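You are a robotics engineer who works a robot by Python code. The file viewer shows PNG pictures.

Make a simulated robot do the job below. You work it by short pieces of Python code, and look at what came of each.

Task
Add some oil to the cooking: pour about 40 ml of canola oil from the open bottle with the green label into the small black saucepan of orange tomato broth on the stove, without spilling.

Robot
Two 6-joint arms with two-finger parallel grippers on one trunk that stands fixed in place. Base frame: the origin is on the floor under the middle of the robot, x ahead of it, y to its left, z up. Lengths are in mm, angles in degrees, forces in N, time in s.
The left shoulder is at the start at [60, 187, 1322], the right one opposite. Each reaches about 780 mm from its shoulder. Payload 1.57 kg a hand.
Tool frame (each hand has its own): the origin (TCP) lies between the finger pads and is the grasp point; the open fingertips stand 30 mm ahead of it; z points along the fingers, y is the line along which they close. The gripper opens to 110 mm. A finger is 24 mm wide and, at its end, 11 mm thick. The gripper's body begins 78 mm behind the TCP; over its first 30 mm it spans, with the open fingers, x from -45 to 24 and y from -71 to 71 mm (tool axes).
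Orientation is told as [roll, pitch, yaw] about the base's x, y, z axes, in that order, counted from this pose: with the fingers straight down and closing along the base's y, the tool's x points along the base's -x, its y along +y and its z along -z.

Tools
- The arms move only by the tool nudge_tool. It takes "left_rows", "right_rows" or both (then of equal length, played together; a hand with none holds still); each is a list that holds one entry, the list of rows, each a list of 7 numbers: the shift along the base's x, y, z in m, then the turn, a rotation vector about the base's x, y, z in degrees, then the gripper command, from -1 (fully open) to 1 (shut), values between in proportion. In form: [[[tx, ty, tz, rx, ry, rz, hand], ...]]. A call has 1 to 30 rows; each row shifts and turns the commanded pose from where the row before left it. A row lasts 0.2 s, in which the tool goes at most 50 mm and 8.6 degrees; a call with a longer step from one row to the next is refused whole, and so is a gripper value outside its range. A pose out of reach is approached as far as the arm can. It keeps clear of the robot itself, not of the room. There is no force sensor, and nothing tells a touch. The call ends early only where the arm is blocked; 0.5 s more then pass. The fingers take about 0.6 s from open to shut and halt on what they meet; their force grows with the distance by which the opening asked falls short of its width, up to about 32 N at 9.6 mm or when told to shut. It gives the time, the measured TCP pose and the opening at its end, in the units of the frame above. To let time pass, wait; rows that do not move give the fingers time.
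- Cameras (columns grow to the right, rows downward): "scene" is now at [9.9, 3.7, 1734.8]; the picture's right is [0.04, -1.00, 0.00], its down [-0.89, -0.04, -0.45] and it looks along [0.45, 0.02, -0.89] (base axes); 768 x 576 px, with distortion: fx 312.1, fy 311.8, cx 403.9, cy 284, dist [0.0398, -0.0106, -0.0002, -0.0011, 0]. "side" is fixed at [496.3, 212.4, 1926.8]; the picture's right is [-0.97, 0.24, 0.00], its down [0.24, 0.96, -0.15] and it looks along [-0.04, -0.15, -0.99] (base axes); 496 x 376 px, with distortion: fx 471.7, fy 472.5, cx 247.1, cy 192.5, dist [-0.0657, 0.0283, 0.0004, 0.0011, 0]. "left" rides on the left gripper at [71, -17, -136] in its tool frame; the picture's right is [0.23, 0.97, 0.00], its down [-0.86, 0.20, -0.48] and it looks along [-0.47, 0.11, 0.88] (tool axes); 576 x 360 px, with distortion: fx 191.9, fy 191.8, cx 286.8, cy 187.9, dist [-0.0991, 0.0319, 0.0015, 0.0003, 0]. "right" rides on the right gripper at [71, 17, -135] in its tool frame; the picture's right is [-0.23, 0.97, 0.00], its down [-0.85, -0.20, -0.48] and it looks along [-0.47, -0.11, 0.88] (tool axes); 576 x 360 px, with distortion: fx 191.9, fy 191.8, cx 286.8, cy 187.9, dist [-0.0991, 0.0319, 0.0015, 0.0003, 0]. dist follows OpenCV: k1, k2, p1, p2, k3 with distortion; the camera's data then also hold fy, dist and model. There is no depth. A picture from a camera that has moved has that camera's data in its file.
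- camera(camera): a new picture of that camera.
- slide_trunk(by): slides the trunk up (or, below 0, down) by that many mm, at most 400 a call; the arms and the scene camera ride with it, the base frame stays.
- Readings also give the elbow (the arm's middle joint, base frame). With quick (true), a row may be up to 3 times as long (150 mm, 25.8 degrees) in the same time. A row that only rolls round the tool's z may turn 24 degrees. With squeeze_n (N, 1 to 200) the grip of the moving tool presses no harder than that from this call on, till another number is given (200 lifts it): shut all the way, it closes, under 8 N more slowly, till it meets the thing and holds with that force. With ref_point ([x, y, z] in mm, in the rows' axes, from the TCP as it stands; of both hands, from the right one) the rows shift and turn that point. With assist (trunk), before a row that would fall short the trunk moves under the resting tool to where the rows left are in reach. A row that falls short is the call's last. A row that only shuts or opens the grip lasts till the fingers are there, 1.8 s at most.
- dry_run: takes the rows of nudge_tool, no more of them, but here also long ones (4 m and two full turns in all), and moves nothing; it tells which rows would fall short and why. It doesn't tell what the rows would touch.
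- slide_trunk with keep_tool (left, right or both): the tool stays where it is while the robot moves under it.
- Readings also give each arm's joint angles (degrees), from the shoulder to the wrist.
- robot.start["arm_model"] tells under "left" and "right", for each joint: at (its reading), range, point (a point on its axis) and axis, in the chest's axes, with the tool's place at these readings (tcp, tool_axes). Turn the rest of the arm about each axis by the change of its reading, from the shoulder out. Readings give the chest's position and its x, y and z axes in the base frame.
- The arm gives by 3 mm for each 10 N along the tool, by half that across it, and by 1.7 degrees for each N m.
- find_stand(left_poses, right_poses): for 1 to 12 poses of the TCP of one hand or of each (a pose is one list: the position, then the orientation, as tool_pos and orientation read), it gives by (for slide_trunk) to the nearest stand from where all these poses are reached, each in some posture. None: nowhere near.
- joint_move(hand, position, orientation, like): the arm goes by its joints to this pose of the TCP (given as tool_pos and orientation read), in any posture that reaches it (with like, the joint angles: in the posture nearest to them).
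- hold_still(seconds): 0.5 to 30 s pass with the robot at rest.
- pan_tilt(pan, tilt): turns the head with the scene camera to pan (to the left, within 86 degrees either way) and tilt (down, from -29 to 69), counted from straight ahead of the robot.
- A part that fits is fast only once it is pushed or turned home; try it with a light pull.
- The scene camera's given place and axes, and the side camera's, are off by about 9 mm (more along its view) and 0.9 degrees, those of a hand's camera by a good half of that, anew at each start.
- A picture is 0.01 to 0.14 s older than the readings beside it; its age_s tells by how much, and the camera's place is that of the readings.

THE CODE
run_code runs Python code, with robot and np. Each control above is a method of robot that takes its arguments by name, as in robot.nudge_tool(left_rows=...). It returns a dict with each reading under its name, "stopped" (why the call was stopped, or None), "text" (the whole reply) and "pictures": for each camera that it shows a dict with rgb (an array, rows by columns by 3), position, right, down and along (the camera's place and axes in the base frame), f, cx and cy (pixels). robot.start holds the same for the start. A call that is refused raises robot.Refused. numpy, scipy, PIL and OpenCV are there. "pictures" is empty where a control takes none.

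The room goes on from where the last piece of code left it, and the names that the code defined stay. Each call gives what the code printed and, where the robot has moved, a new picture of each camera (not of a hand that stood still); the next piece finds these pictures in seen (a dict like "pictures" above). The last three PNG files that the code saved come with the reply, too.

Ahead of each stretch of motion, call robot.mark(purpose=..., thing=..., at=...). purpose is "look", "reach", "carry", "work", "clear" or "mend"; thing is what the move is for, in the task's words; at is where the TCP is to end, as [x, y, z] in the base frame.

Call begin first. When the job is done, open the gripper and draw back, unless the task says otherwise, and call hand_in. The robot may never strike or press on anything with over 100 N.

Request:
begin()

```text
The code runs in /workdir/runs/start0.
time_s: 0.0
left_tool_pos: [397.0, 249.1, 1340.7]
left_orientation: [0.0, 0.0, 0.1]
left_gripper_width: 109.9
left_joint angles: [10.4, 11.3, 0.0, 88.4, 0.0, 80.2, -10.4]
left_elbow: [150.1, 200.9, 1596.7]
right_tool_pos: [397.5, -94.8, 1324.7]
right_orientation: [0.0, 0.2, 0.0]
right_gripper_width: 109.9
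right_joint angles: [-15.4, 12.6, 0.0, 90.8, 0.0, 76.6, 15.4]
right_elbow: [150.7, -162.8, 1593.8]
trunk travel left (down, up): [-850.0, 140.0]
chest position: [0.5, 0.5, 1320.7]
chest axes: [[1.0, -0.0002, -0.0009], [0.0002, 1.0, -0.0004], [0.0009, 0.0004, 1.0]]
head pan, tilt: [2.6, 63.4]
at 0 s; pictures: scene, right, left, side
```

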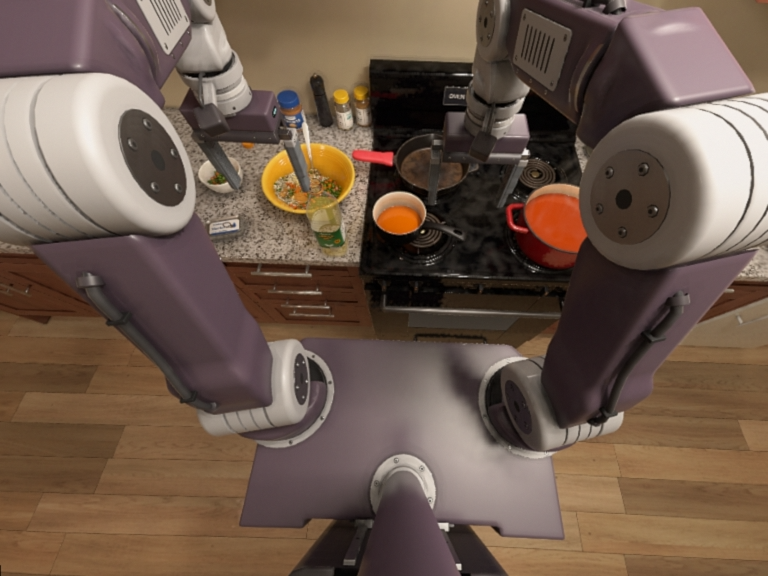

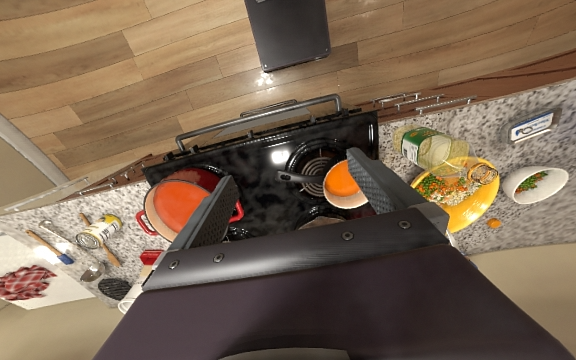

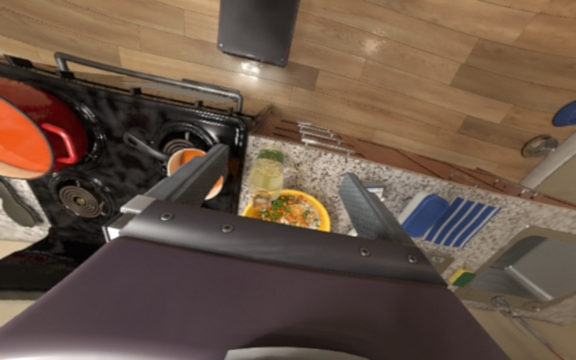

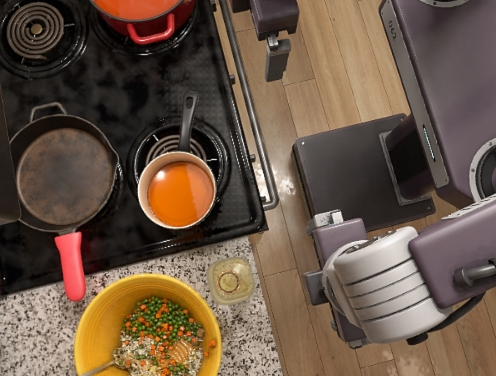

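```python
import cv2, os
from PIL import Image
print(robot.start.keys())
P=robot.start['pictures']
for k,v in P.items():
    print(k,{a:(b if a!='rgb' else b.shape) for a,b in v.items()})
print(robot.start['arm_model'])
print(robot.start['text'])
def crop(img,box,s,name):
    im=Image.fromarray(img).crop(box)
    im=im.resize((im.width*s,im.height*s),Image.BICUBIC); im.save(name)
crop(P['scene']['rgb'],(270,150,470,290),6,'a.png')
crop(P['side']['rgb'],(120,80,300,330),5,'b.png')
crop(P['right']['rgb'],(300,100,520,240),6,'c.png')
print(os.listdir('.'))
```

```text
dict_keys(['stopped', 'text', 'time_s', 'left_tool_pos', 'left_orientation', 'left_gripper_width', 'left_joint angles', 'left_elbow', 'right_tool_pos', 'right_orientation', 'right_gripper_width', 'right_joint angles', 'right_elbow', 'trunk travel left (down, up)', 'chest position', 'chest axes', 'head pan, tilt', 'pictures', 'arm_model'])
scene {'position': array([   9.9,    3.7, 1734.8]), 'right': array([ 4.44e-02, -9.99e-01,  3.00e-04]), 'down': array([-0.8938, -0.0399, -0.4467]), 'along': array([ 0.4463,  0.0195, -0.8947]), 'f': 312.1, 'cx': 403.9, 'cy': 284.0, 'fy': 311.8, 'dist': array([ 0.0398, -0.0106, -0.0002, -0.0011,  0.    ]), 'model': 'radial', 'age_s': 0.026, 'rgb': (576, 768, 3)}
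right {'position': array([ 325.1,  -78.6, 1460.8]), 'right': array([2.284e-01, 9.736e-01, 8.000e-04]), 'down': array([ 0.8549, -0.201 ,  0.4783]), 'along': array([ 0.4658, -0.1086, -0.8782]), 'f': 191.9, 'cx': 286.8, 'cy': 187.9, 'fy': 191.8, 'dist': array([-0.0991,  0.0319,  0.0015,  0.0003,  0.    ]), 'model': 'radial', 'age_s': 0.033, 'rgb': (360, 576, 3)}
left {'position': array([ 326.9,  232. , 1477. ]), 'right': array([-2.258e-01,  9.742e-01,  4.000e-04]), 'down': array([0.8554, 0.198 , 0.4785]), 'along': array([ 0.4661,  0.1083, -0.8781]), 'f': 191.9, 'cx': 286.8, 'cy': 187.9, 'fy': 191.8, 'dist': array([-0.0991,  0.0319,  0.0015,  0.0003,  0.    ]), 'model': 'radial', 'age_s': 0.024, 'rgb': (360, 576, 3)}
side {'position': array([ 496.3,  212.4, 1926.8]), 'right': array([-0.9698,  0.2441,  0.    ]), 'down': array([ 0.2412,  0.9583, -0.1534]), 'along': array([-0.0374, -0.1488, -0.9882]), 'f': 471.7, 'cx': 247.1, 'cy': 192.5, 'fy': 472.5, 'dist': array([-0.0657,  0.0283,  0.0004,  0.0011,  0.    ]), 'model': 'radial', 'age_s': 0.091, 'rgb': (376, 496, 3)}
{'left': {'at': [10.38, 11.35, 0.0, 88.41, 0.01, 80.24, -10.4], 'range': [[-129.0, 129.0], [-18.0, 155.0], [0.0, 0.0], [2.0, 147.0], [-164.0, 164.0], [-55.0, 115.0], [-172.0, 172.0]], 'point': [[58.9, 186.9, -99.5], [58.8, 186.9, 0.5], [75.3, 189.9, 84.5], [146.0, 202.8, 274.1], [229.5, 218.1, 293.4], [395.2, 248.5, 264.7], [395.3, 248.5, 194.7]], 'axis': [[-0.0009, -0.0004, 1.0], [-0.1803, 0.9836, 0.0002], [0.0, 0.0, 0.0], [-0.1803, 0.9836, 0.0002], [-0.9696, -0.1777, 0.1685], [-0.1803, 0.9836, 0.0001], [-0.001, -0.0002, 1.0]], 'slides': [False, False, False, False, False, False, False], 'tcp': [395.4, 248.5, 21.7], 'tool_axes': [[-1.0, 0.0003, -0.001], [0.0003, 1.0, 0.0002], [0.001, 0.0002, -1.0]]}, 'right': {'at':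 [-15.39, 12.57, 0.0, 90.83, 0.0, 76.61, 15.39], 'range': [[-129.0, 129.0], [-18.0, 155.0], [0.0, 0.0], [2.0, 147.0], [-164.0, 164.0], [-55.0, 115.0], [-172.0, 172.0]], 'point': [[58.9, -187.8, -99.7], [58.8, -187.9, 0.3], [76.7, -183.0, 84.0], [149.9, -162.8, 272.0], [232.7, -140.0, 285.9], [393.1, -95.9, 246.5], [393.1, -95.9, 176.5]], 'axis': [[0.0009, 0.0004, -1.0], [-0.2654, 0.9641, 0.0001], [0.0, 0.0, 0.0], [-0.2654, 0.9641, 0.0001], [0.9381, 0.2583, -0.2307], [-0.2654, 0.9641, 0.0001], [0.0009, 0.0003, -1.0]], 'slides': [False, False, False, False, False, False, False], 'tcp': [393.3, -95.8, 3.5], 'tool_axes': [[-1.0, 0.0, -0.0009], [0.0, 1.0, 0.0003], [0.0009, 0.0003, -1.0]]}}
time_s: 0.0
left_tool_pos: [397.0, 249.1, 1340.7]
left_orientation: [0.0, 0.0, 0.1]
left_gripper_width: 109.9
left_joint angles: [10.4, 11.3, 0.0, 88.4, 0.0, 80.2, -10.4]
left_elbow: [150.1, 200.9, 1596.7]
right_tool_pos: [397.5, -94.8, 1324.7]
right_orientation: [0.0, 0.2, 0.0]
right_gripper_width: 109.9
right_joint angles: [-15.4, 12.6, 0.0, 90.8, 0.0, 76.6, 15.4]
right_elbow: [150.7, -162.8, 1593.8]
trunk travel left (down, up): [-850.0, 140.0]
chest position: [0.5, 0.5, 1320.7]
chest axes: [[1.0, -0.0002, -0.0009], [0.0002, 1.0, -0.0004], [0.0009, 0.0004, 1.0]]
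head pan, tilt: [2.6, 63.4]
['now.json', '.link', '.new', 'a.png', '.mark', 'c.png', '.shown', 'printed.txt', 'pics', 'b.png']
at 0 s; pictures: a.png, b.png, c.png
```

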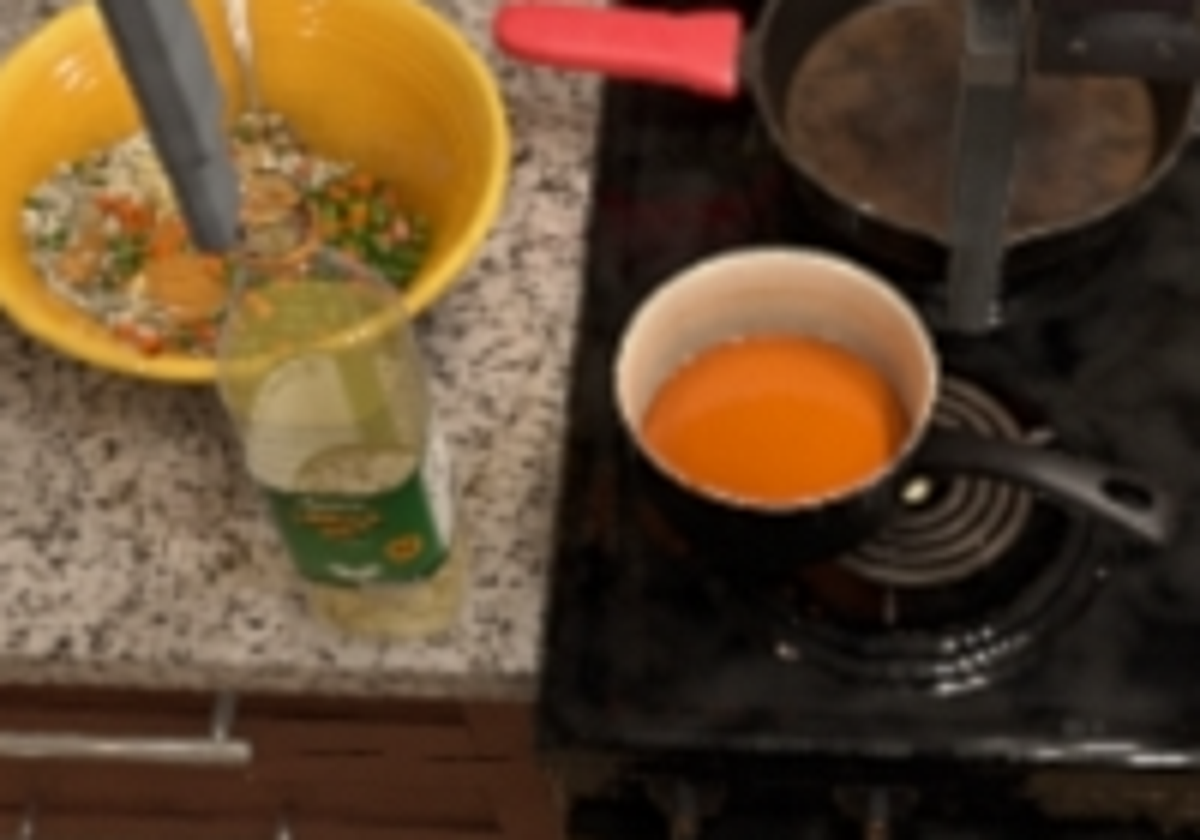

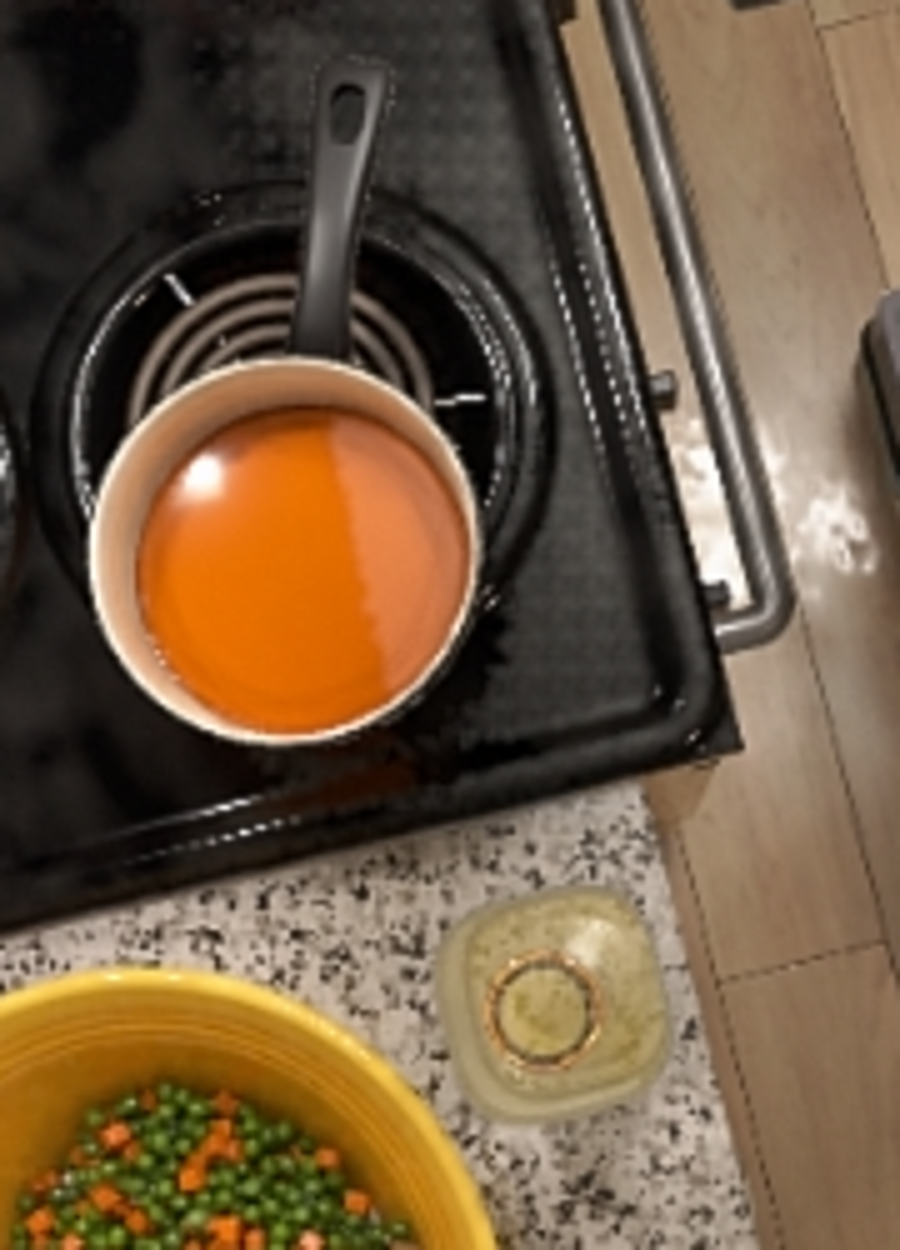

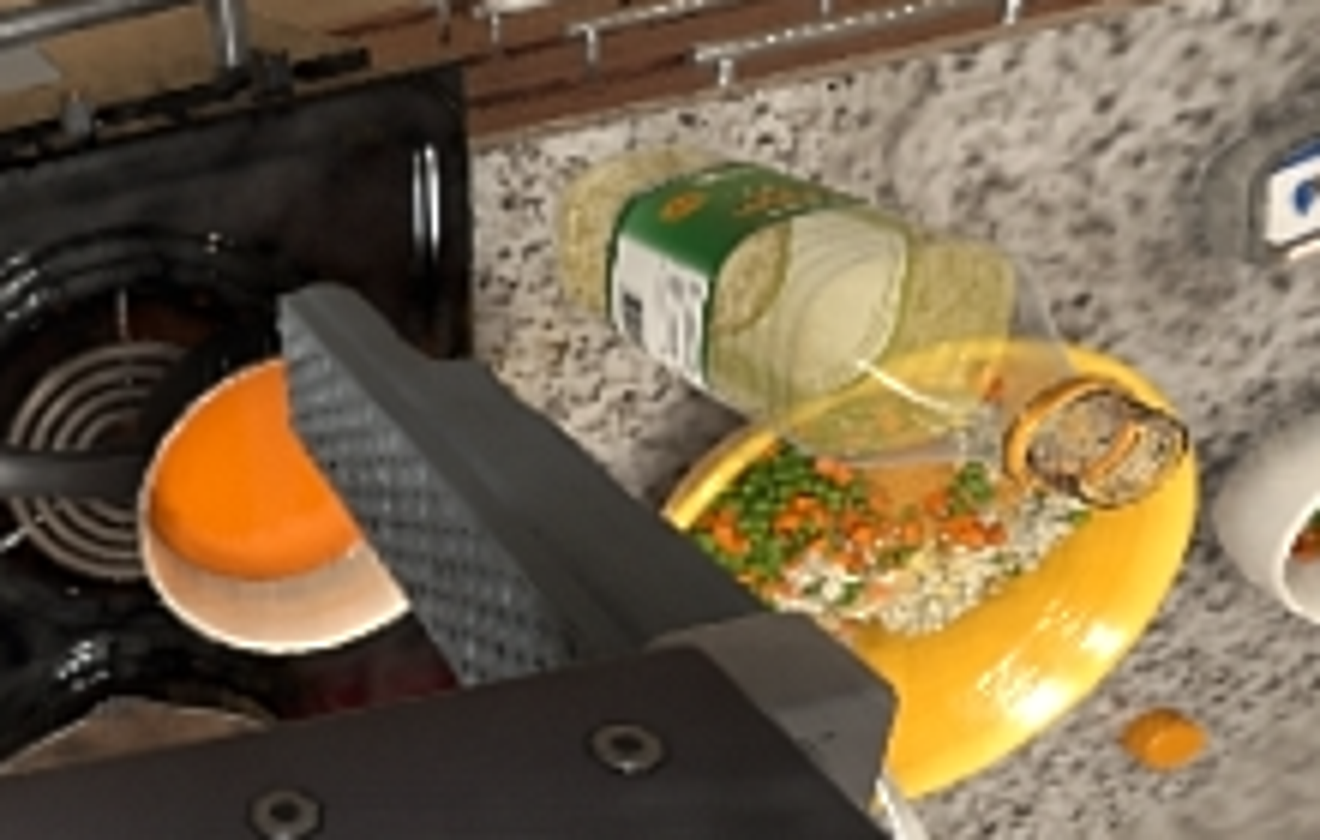

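```python
def K(c): return np.array([[c['f'],0,c['cx']],[0,c.get('fy',c['f']),c['cy']],[0,0,1.]])
def Rm(c): return np.array([c['right'],c['down'],c['along']])
def ray(c,u,v):
    p=cv2.undistortPointsIter(np.array([[[u,v]]],float),K(c),np.array(c['dist'],float),None,None,(cv2.TERM_CRITERIA_COUNT|cv2.TERM_CRITERIA_EPS,100,1e-10))[0,0]
    d=Rm(c).T@np.array([p[0],p[1],1.]); return np.array(c['position'],float),d/np.linalg.norm(d)
def proj(c,X):
    X=np.atleast_2d(np.array(X,float)); q=(X-c['position'])@Rm(c).T
    x=q[:,0]/q[:,2]; y=q[:,1]/q[:,2]; k1,k2,p1,p2,k3=c['dist']; r2=x*x+y*y
    f=1+k1*r2+k2*r2*r2+k3*r2**3
    xd=x*f+2*p1*x*y+p2*(r2+2*x*x); yd=y*f+p1*(r2+2*y*y)+2*p2*x*y
    return np.stack([c['f']*xd+c['cx'],c.get('fy',c['f'])*yd+c['cy']],1)
def atz(c,u,v,z):
    o,d=ray(c,u,v); return o+d*(z-o[2])/d[2]
def tri(obs):
    A=np.zeros((3,3));b=np.zeros(3);rs=[]
    for c,u,v in obs:
        o,d=ray(c,u,v); M=np.eye(3)-np.outer(d,d); A+=M;b+=M@o; rs.append((o,M))
    X=np.linalg.solve(A,b); return X,[round(float(np.linalg.norm(M@(X-o))),1) for o,M in rs]
from PIL import ImageDraw
def zoom(c,box,s,name,pts=None,grid=10,gain=1.0):
    img=c['rgb'] if isinstance(c,dict) else c
    if gain!=1.0: img=(255*(img/255.)**gain).astype(np.uint8)
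    im=Image.fromarray(img).crop(box)
    im=im.resize((im.width*s,im.height*s),Image.BICUBIC); d=ImageDraw.Draw(im)
    if grid:
      for u in range((box[0]//grid+1)*grid,box[2],grid):
        x=(u-box[0]+.5)*s; d.line([(x,0),(x,8)],fill=(0,255,255)); d.text((x+2,8),str(u),fill=(0,255,255))
      for v in range((box[1]//grid+1)*grid,box[3],grid):
        y=(v-box[1]+.5)*s; d.line([(0,y),(8,y)],fill=(0,255,255)); d.text((10,y-5),str(v),fill=(0,255,255))
    if pts is not None:
      for p,col in pts:
        for u,v in p:
            x=(u-box[0]+.5)*s;y=(v-box[1]+.5)*s; d.ellipse([x-1.2,y-1.2,x+1.2,y+1.2],fill=col)
    im.save(name)
P0=P
zoom(P['left'],(225,125,315,235),10,'a.png')
zoom(P['scene'],(290,170,370,270),12,'b.png')
zoom(P['right'],(385,115,510,195),10,'c.png')
```

```text
at 0 s; pictures: a.png, b.png, c.png
```

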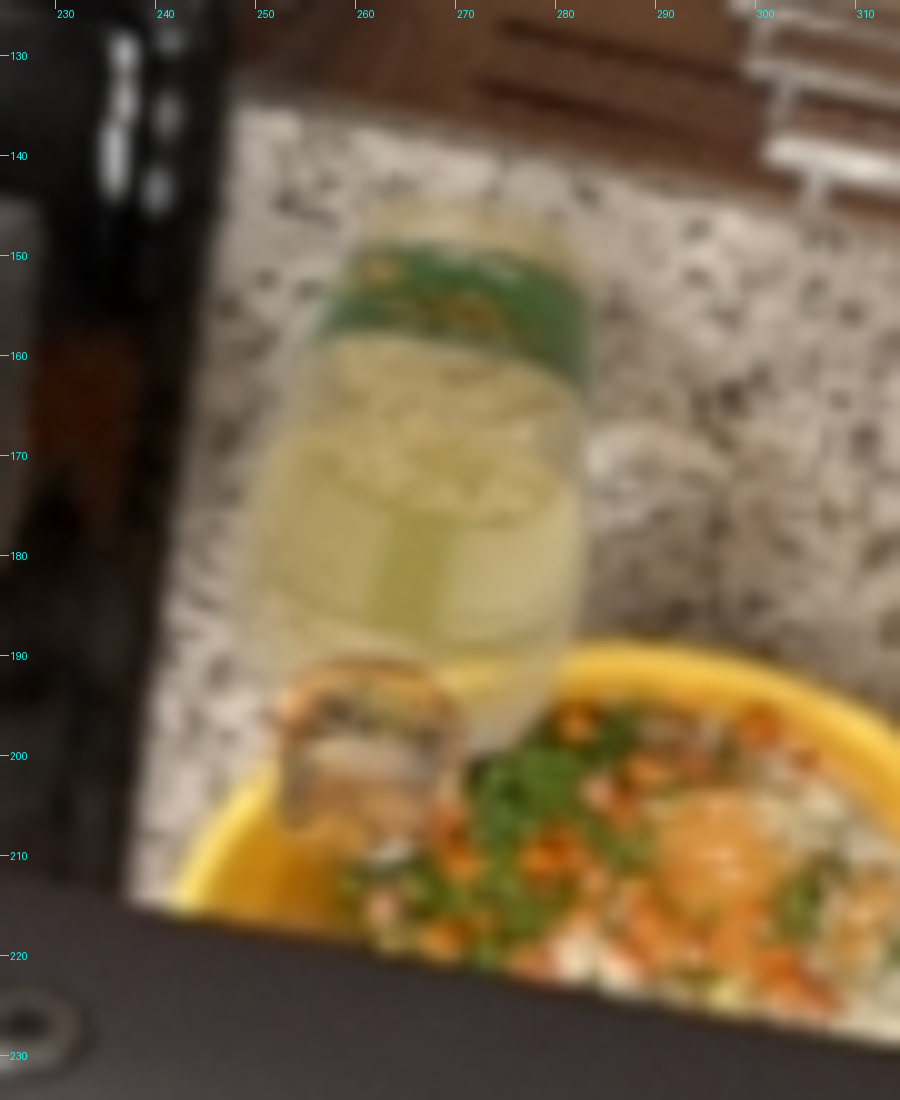

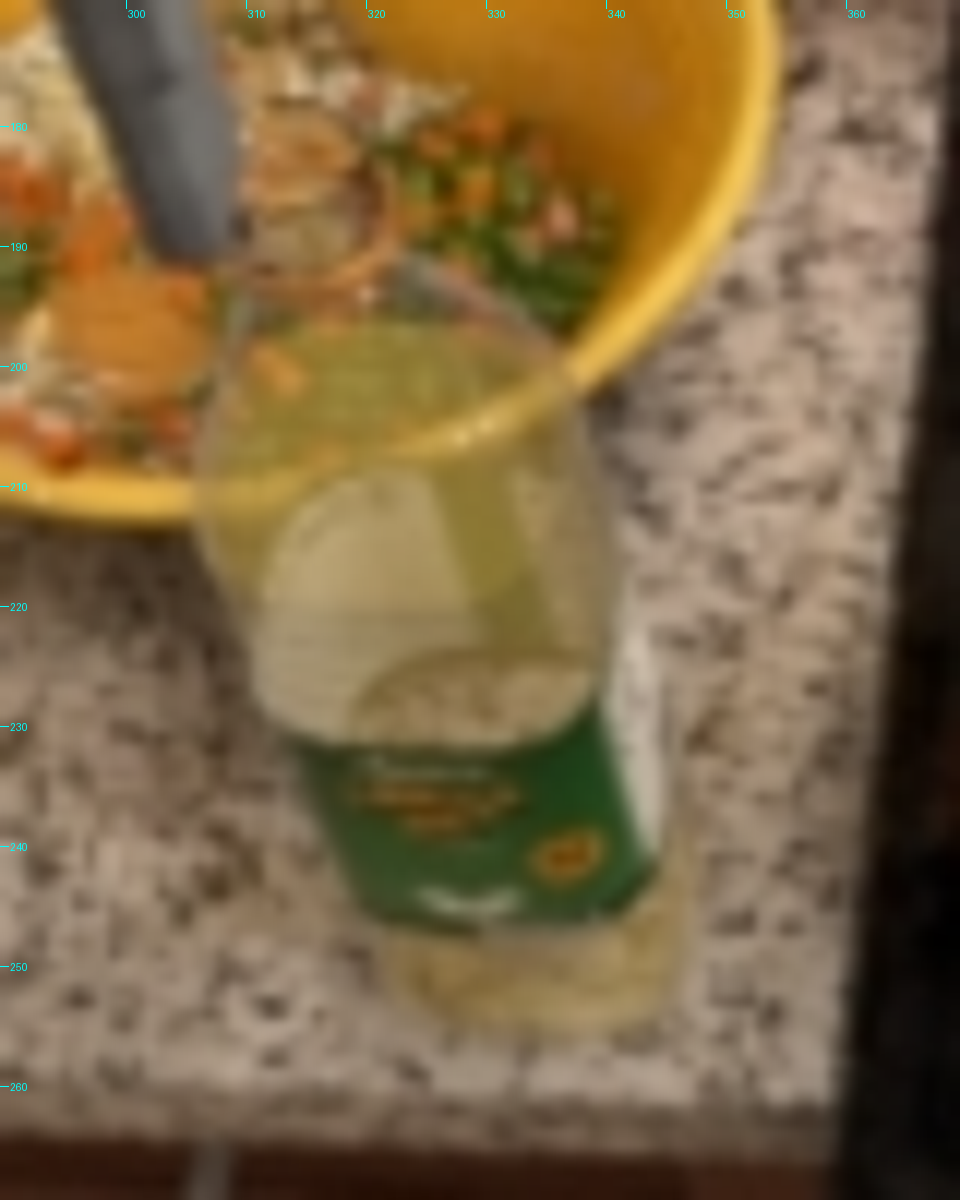

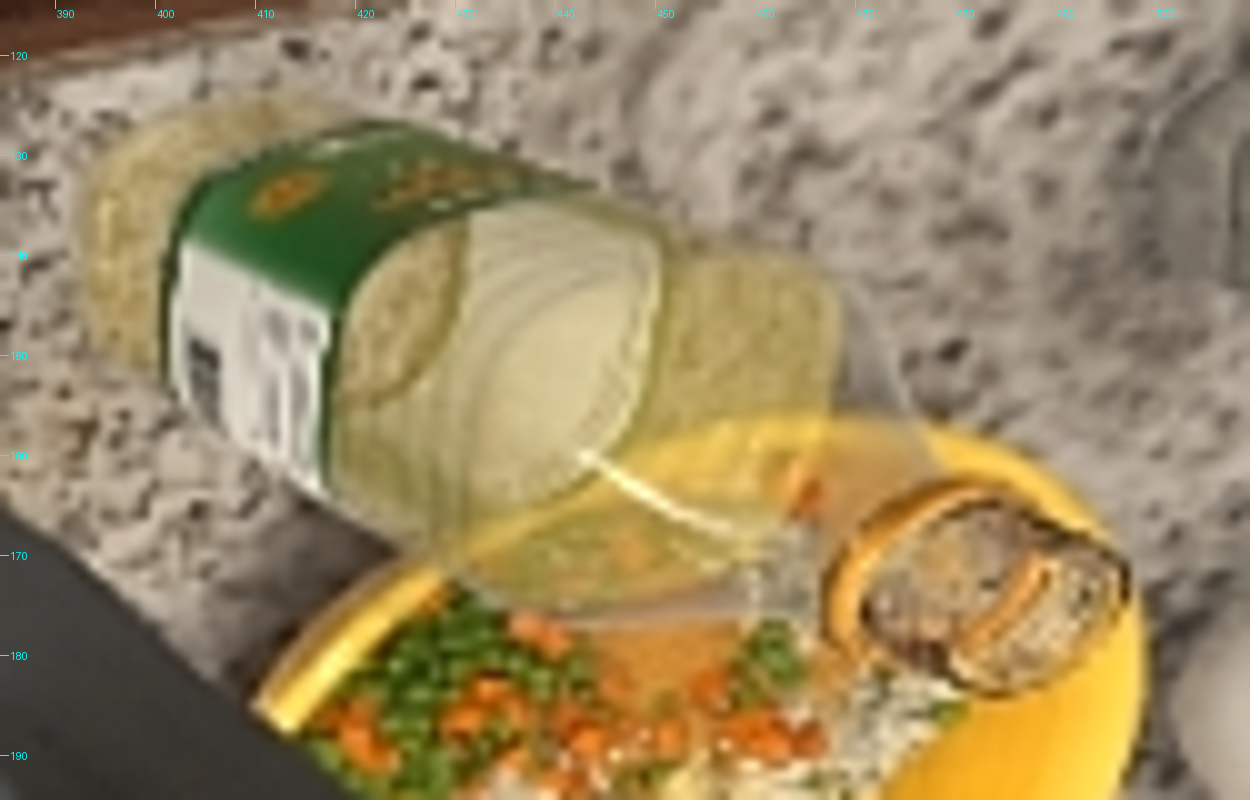

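```python
S,Sd,L,R_=P['scene'],P['side'],P['left'],P['right']
zoom(Sd,(195,245,265,315),14,'a.png')
zoom(Sd,(125,135,230,240),10,'b.png')
zoom(S,(360,180,475,275),10,'c.png')
# ring centre
print('ring',tri([(S,314.5,188),(Sd,228.2,281.8),(L,261,198.5),(R_,477.5,172)]))
print('ring',tri([(Sd,228.2,281.8),(R_,477.5,172)]))
print('mouth',tri([(S,313,184),(Sd,228,282.4),(L,260,204),(R_,486.5,176)]))
print('corner',tri([(S,359.3,261.5),(Sd,247.7,236.2),(L,247.7,135.5),(R_,378,125)]))
print('pan',tri([(S,399,212.5),(Sd,176.7,189.7),(R_,348,184)]))
```

```text
ring (array([ 529.91377801,  230.59627704, 1167.55524695]), [9.5, 2.0, 5.4, 4.5])
ring (array([ 531.18769525,  230.06324196, 1161.61333807]), [0.8, 0.8])
mouth (array([ 530.0730551 ,  230.94423724, 1183.25469869]), [7.6, 1.6, 4.1, 3.5])
corner (array([478.48313273, 152.543609  , 924.5728298 ]), [7.1, 1.5, 1.4, 6.7])
pan (array([ 595.23310694,   35.77412694, 1011.79446163]), [10.0, 0.6, 9.5])
at 0 s; pictures: a.png, b.png, c.png
```

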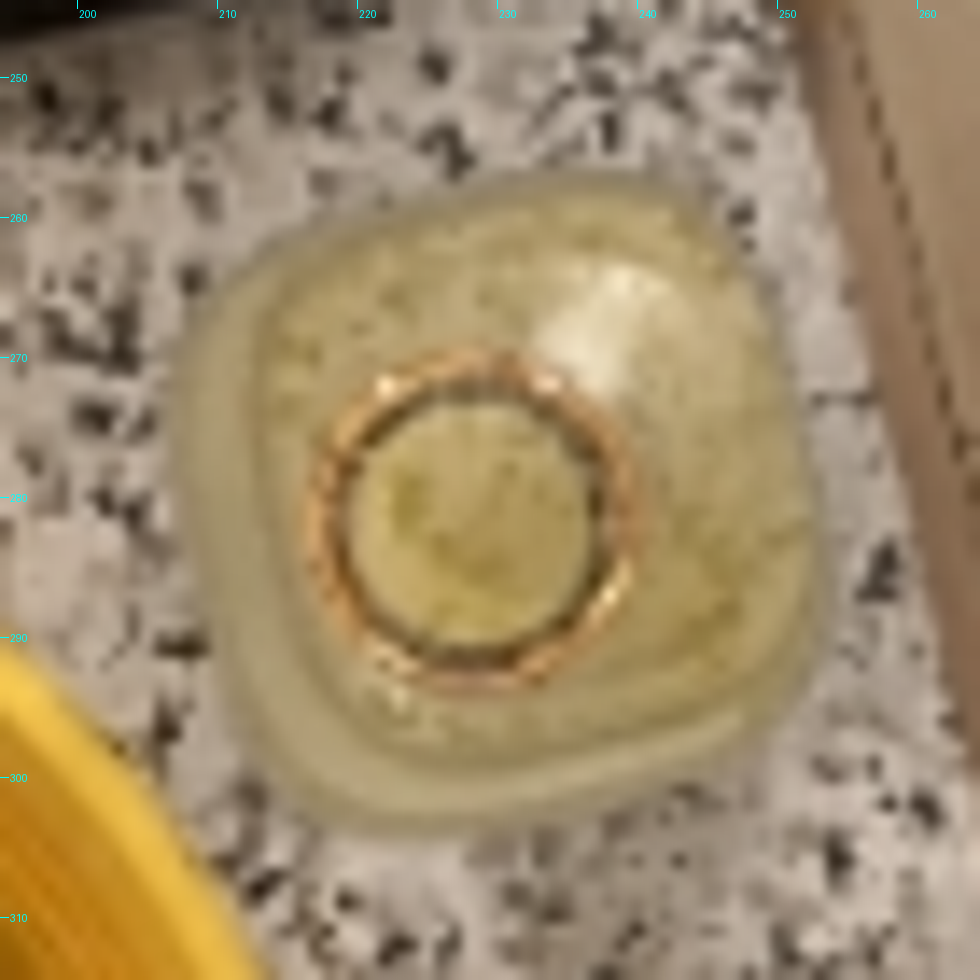

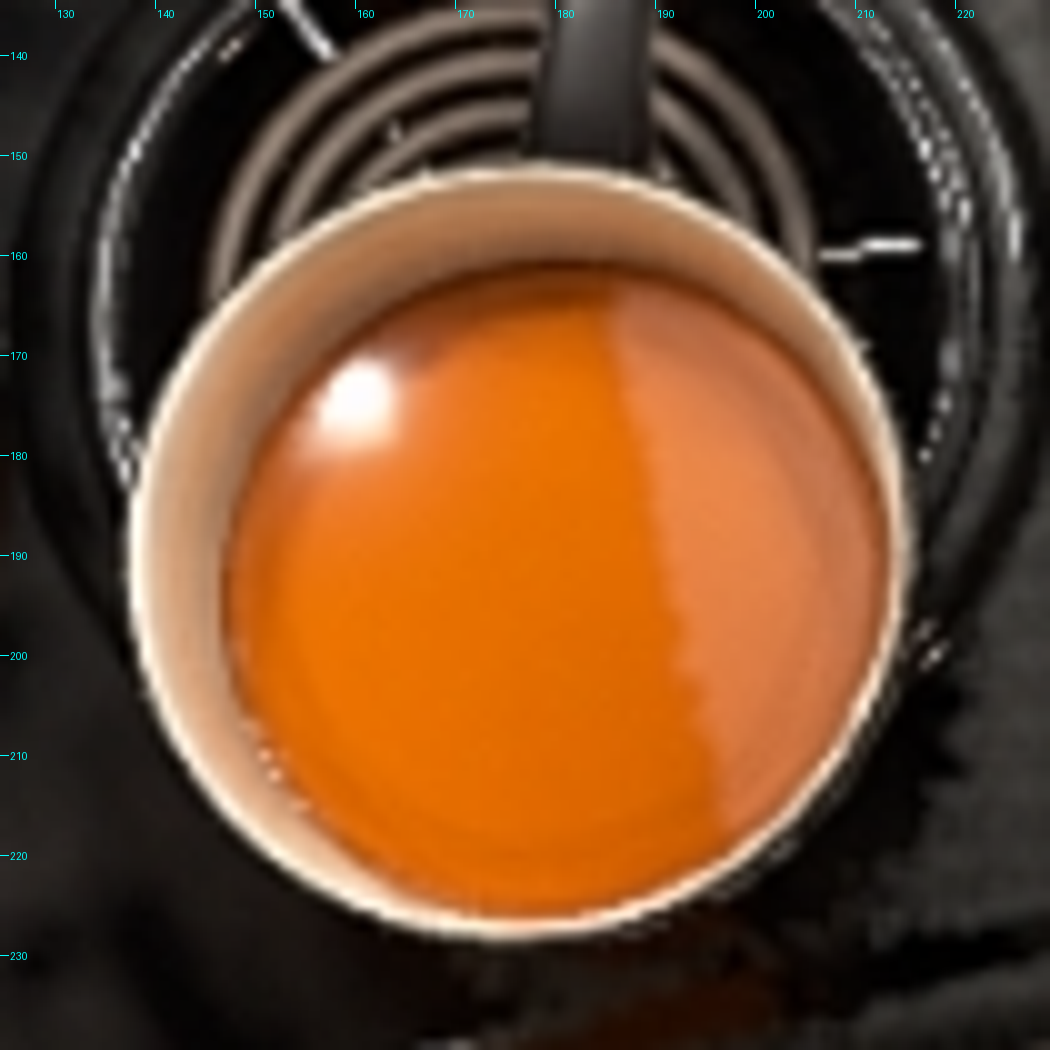

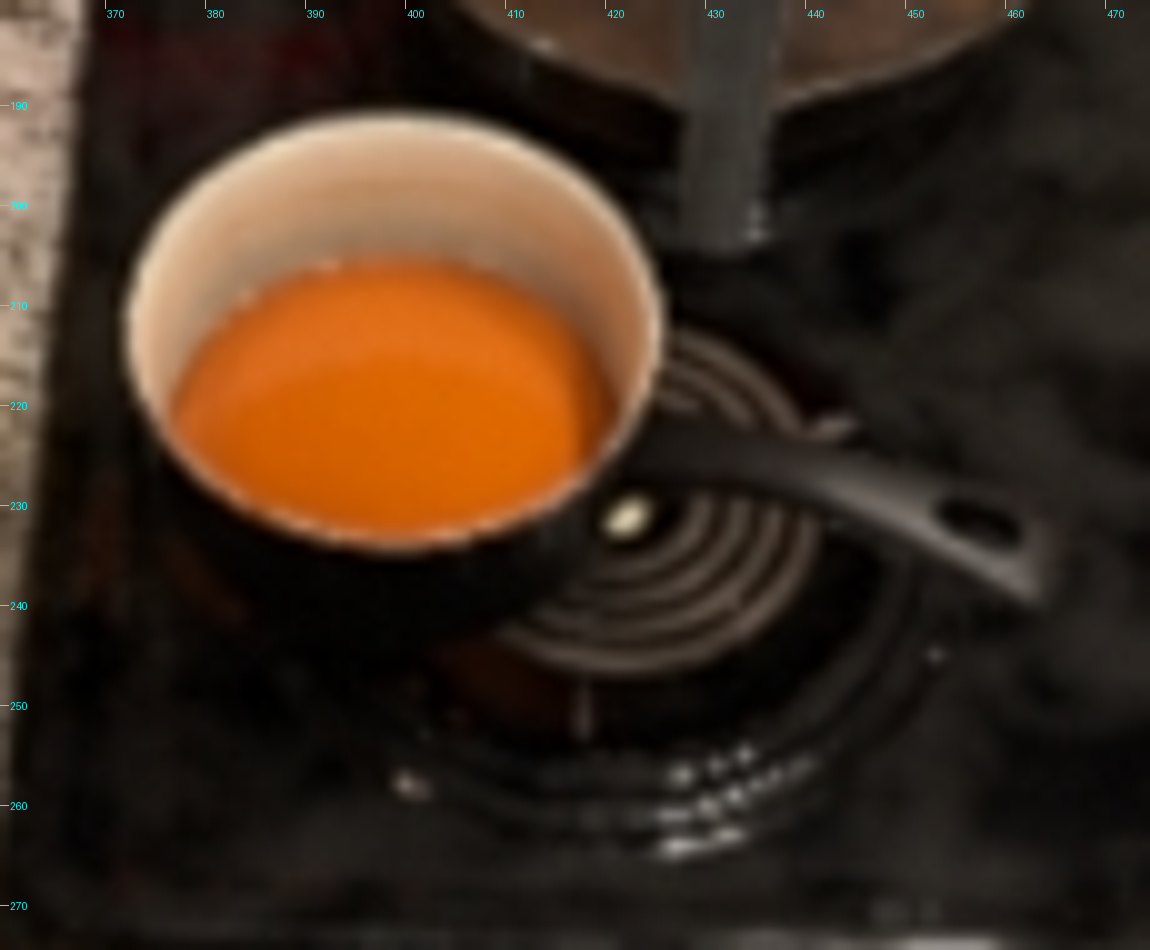

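```python
zoom(S,(180,70,400,290),5,'a.png',grid=20)
zoom(R_,(260,70,576,250),4,'b.png',grid=20,gain=0.8)
zoom(L,(100,70,420,250),4,'c.png',grid=20,gain=0.8)
```

```text
at 0 s; pictures: a.png, b.png, c.png
```

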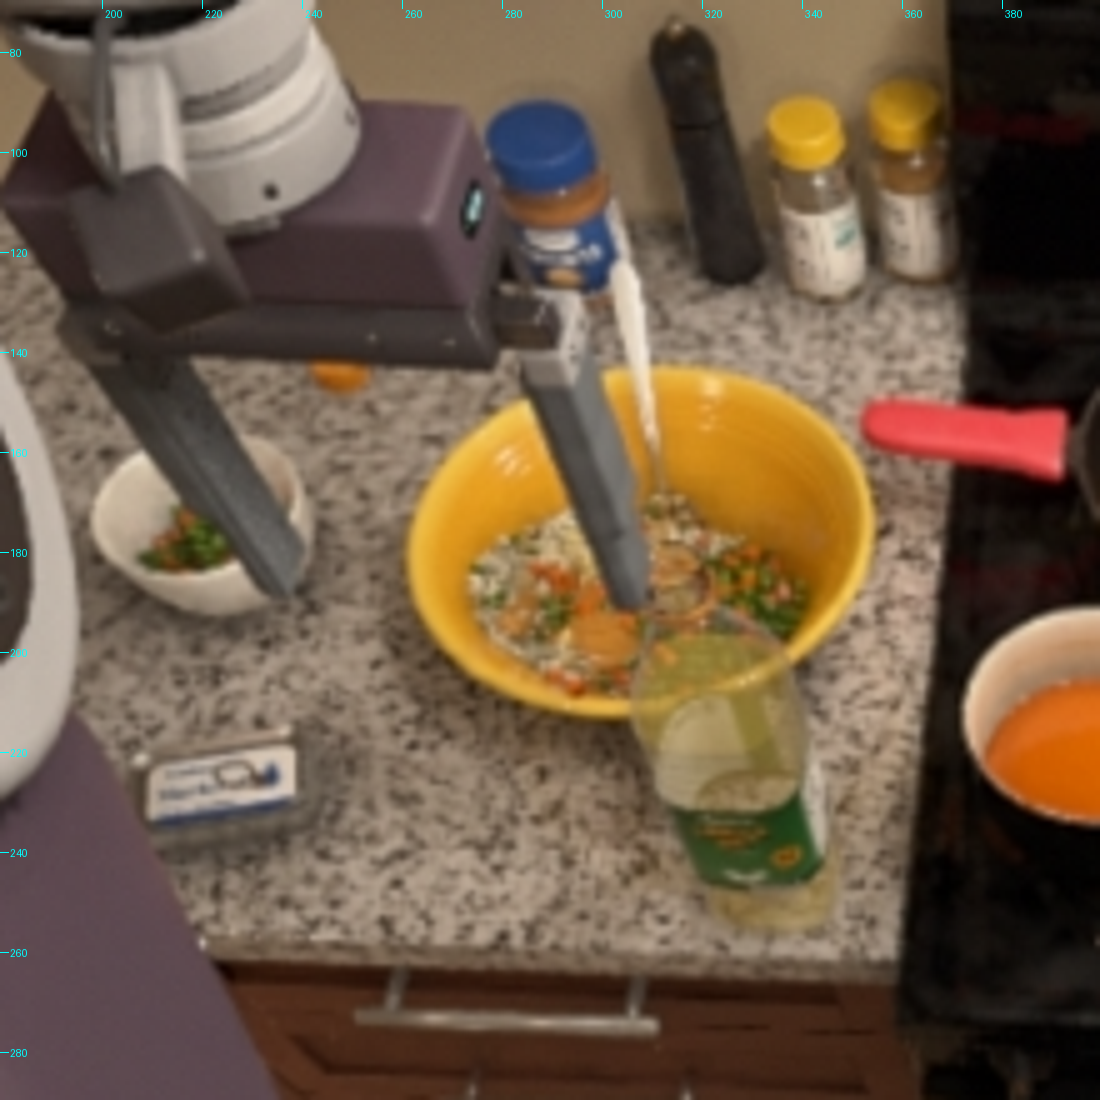

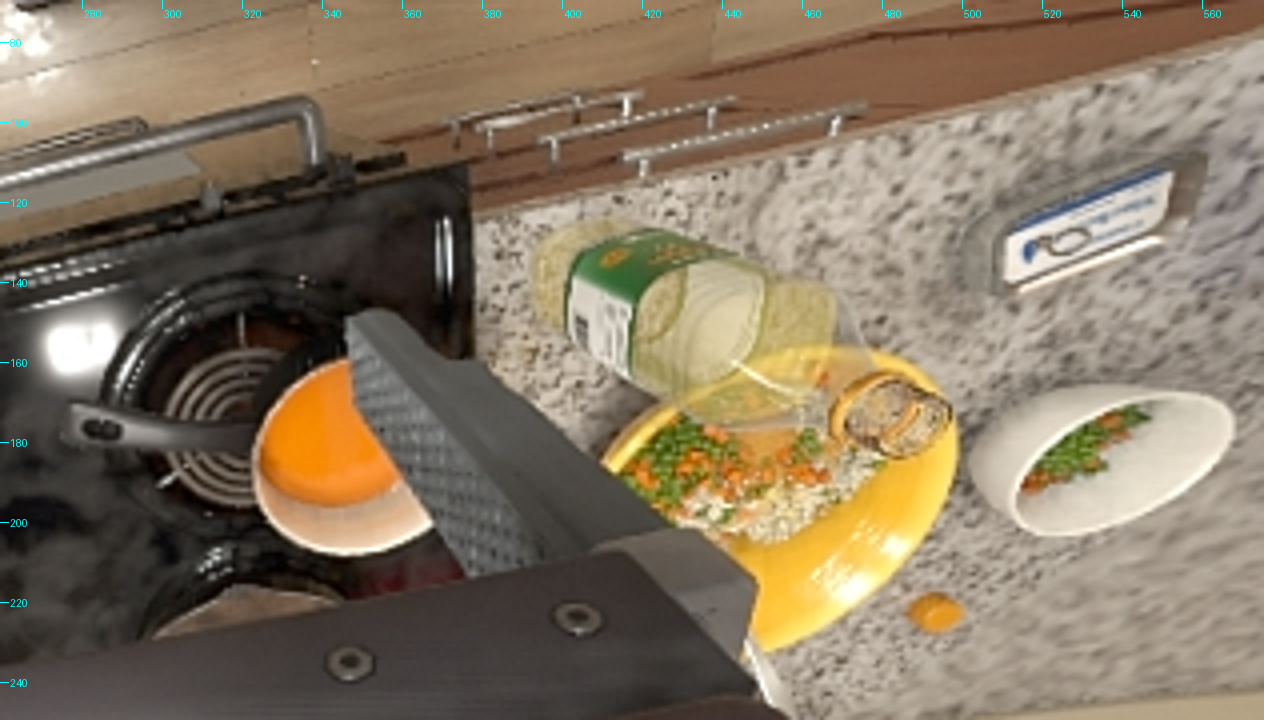

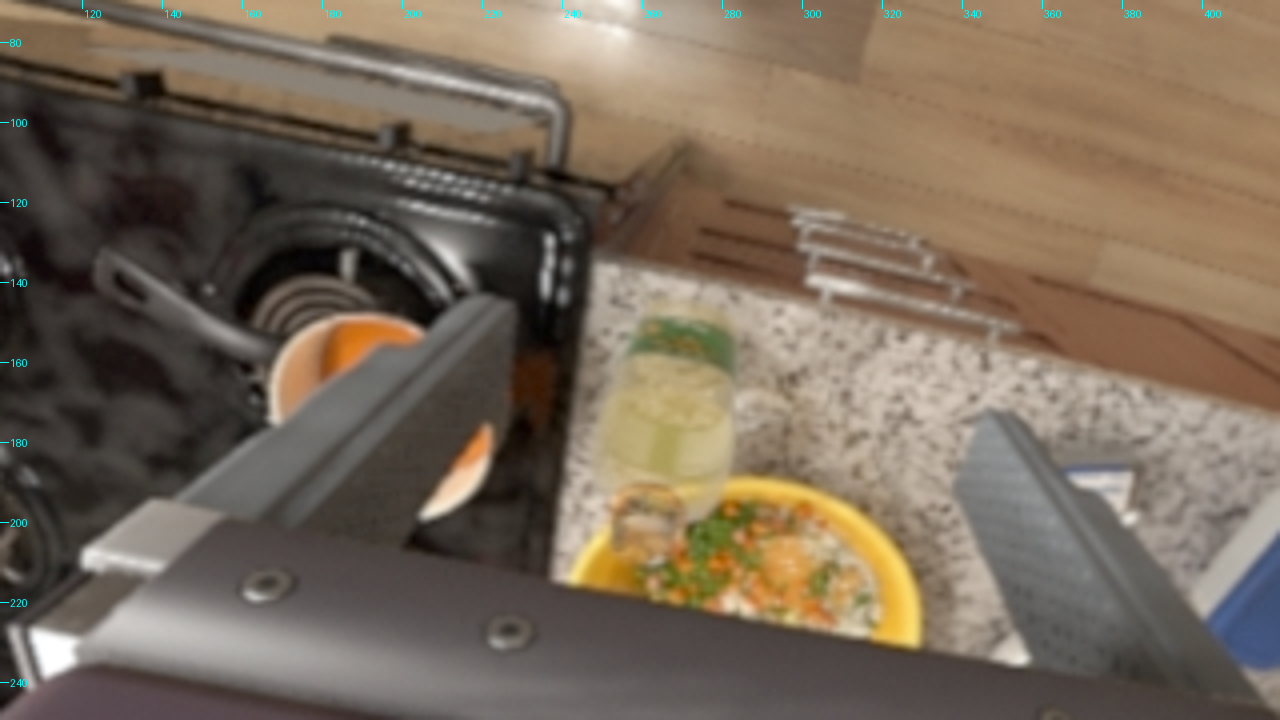

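```python
zoom(Sd,(0,0,380,376),3,'a.png',grid=20,gain=0.7)
zoom(S,(340,110,600,330),5,'b.png',grid=20,gain=0.6)
zoom(R_,(130,80,390,260),5,'c.png',grid=20,gain=0.7)
```

```text
at 0 s; pictures: a.png, b.png, c.png
```

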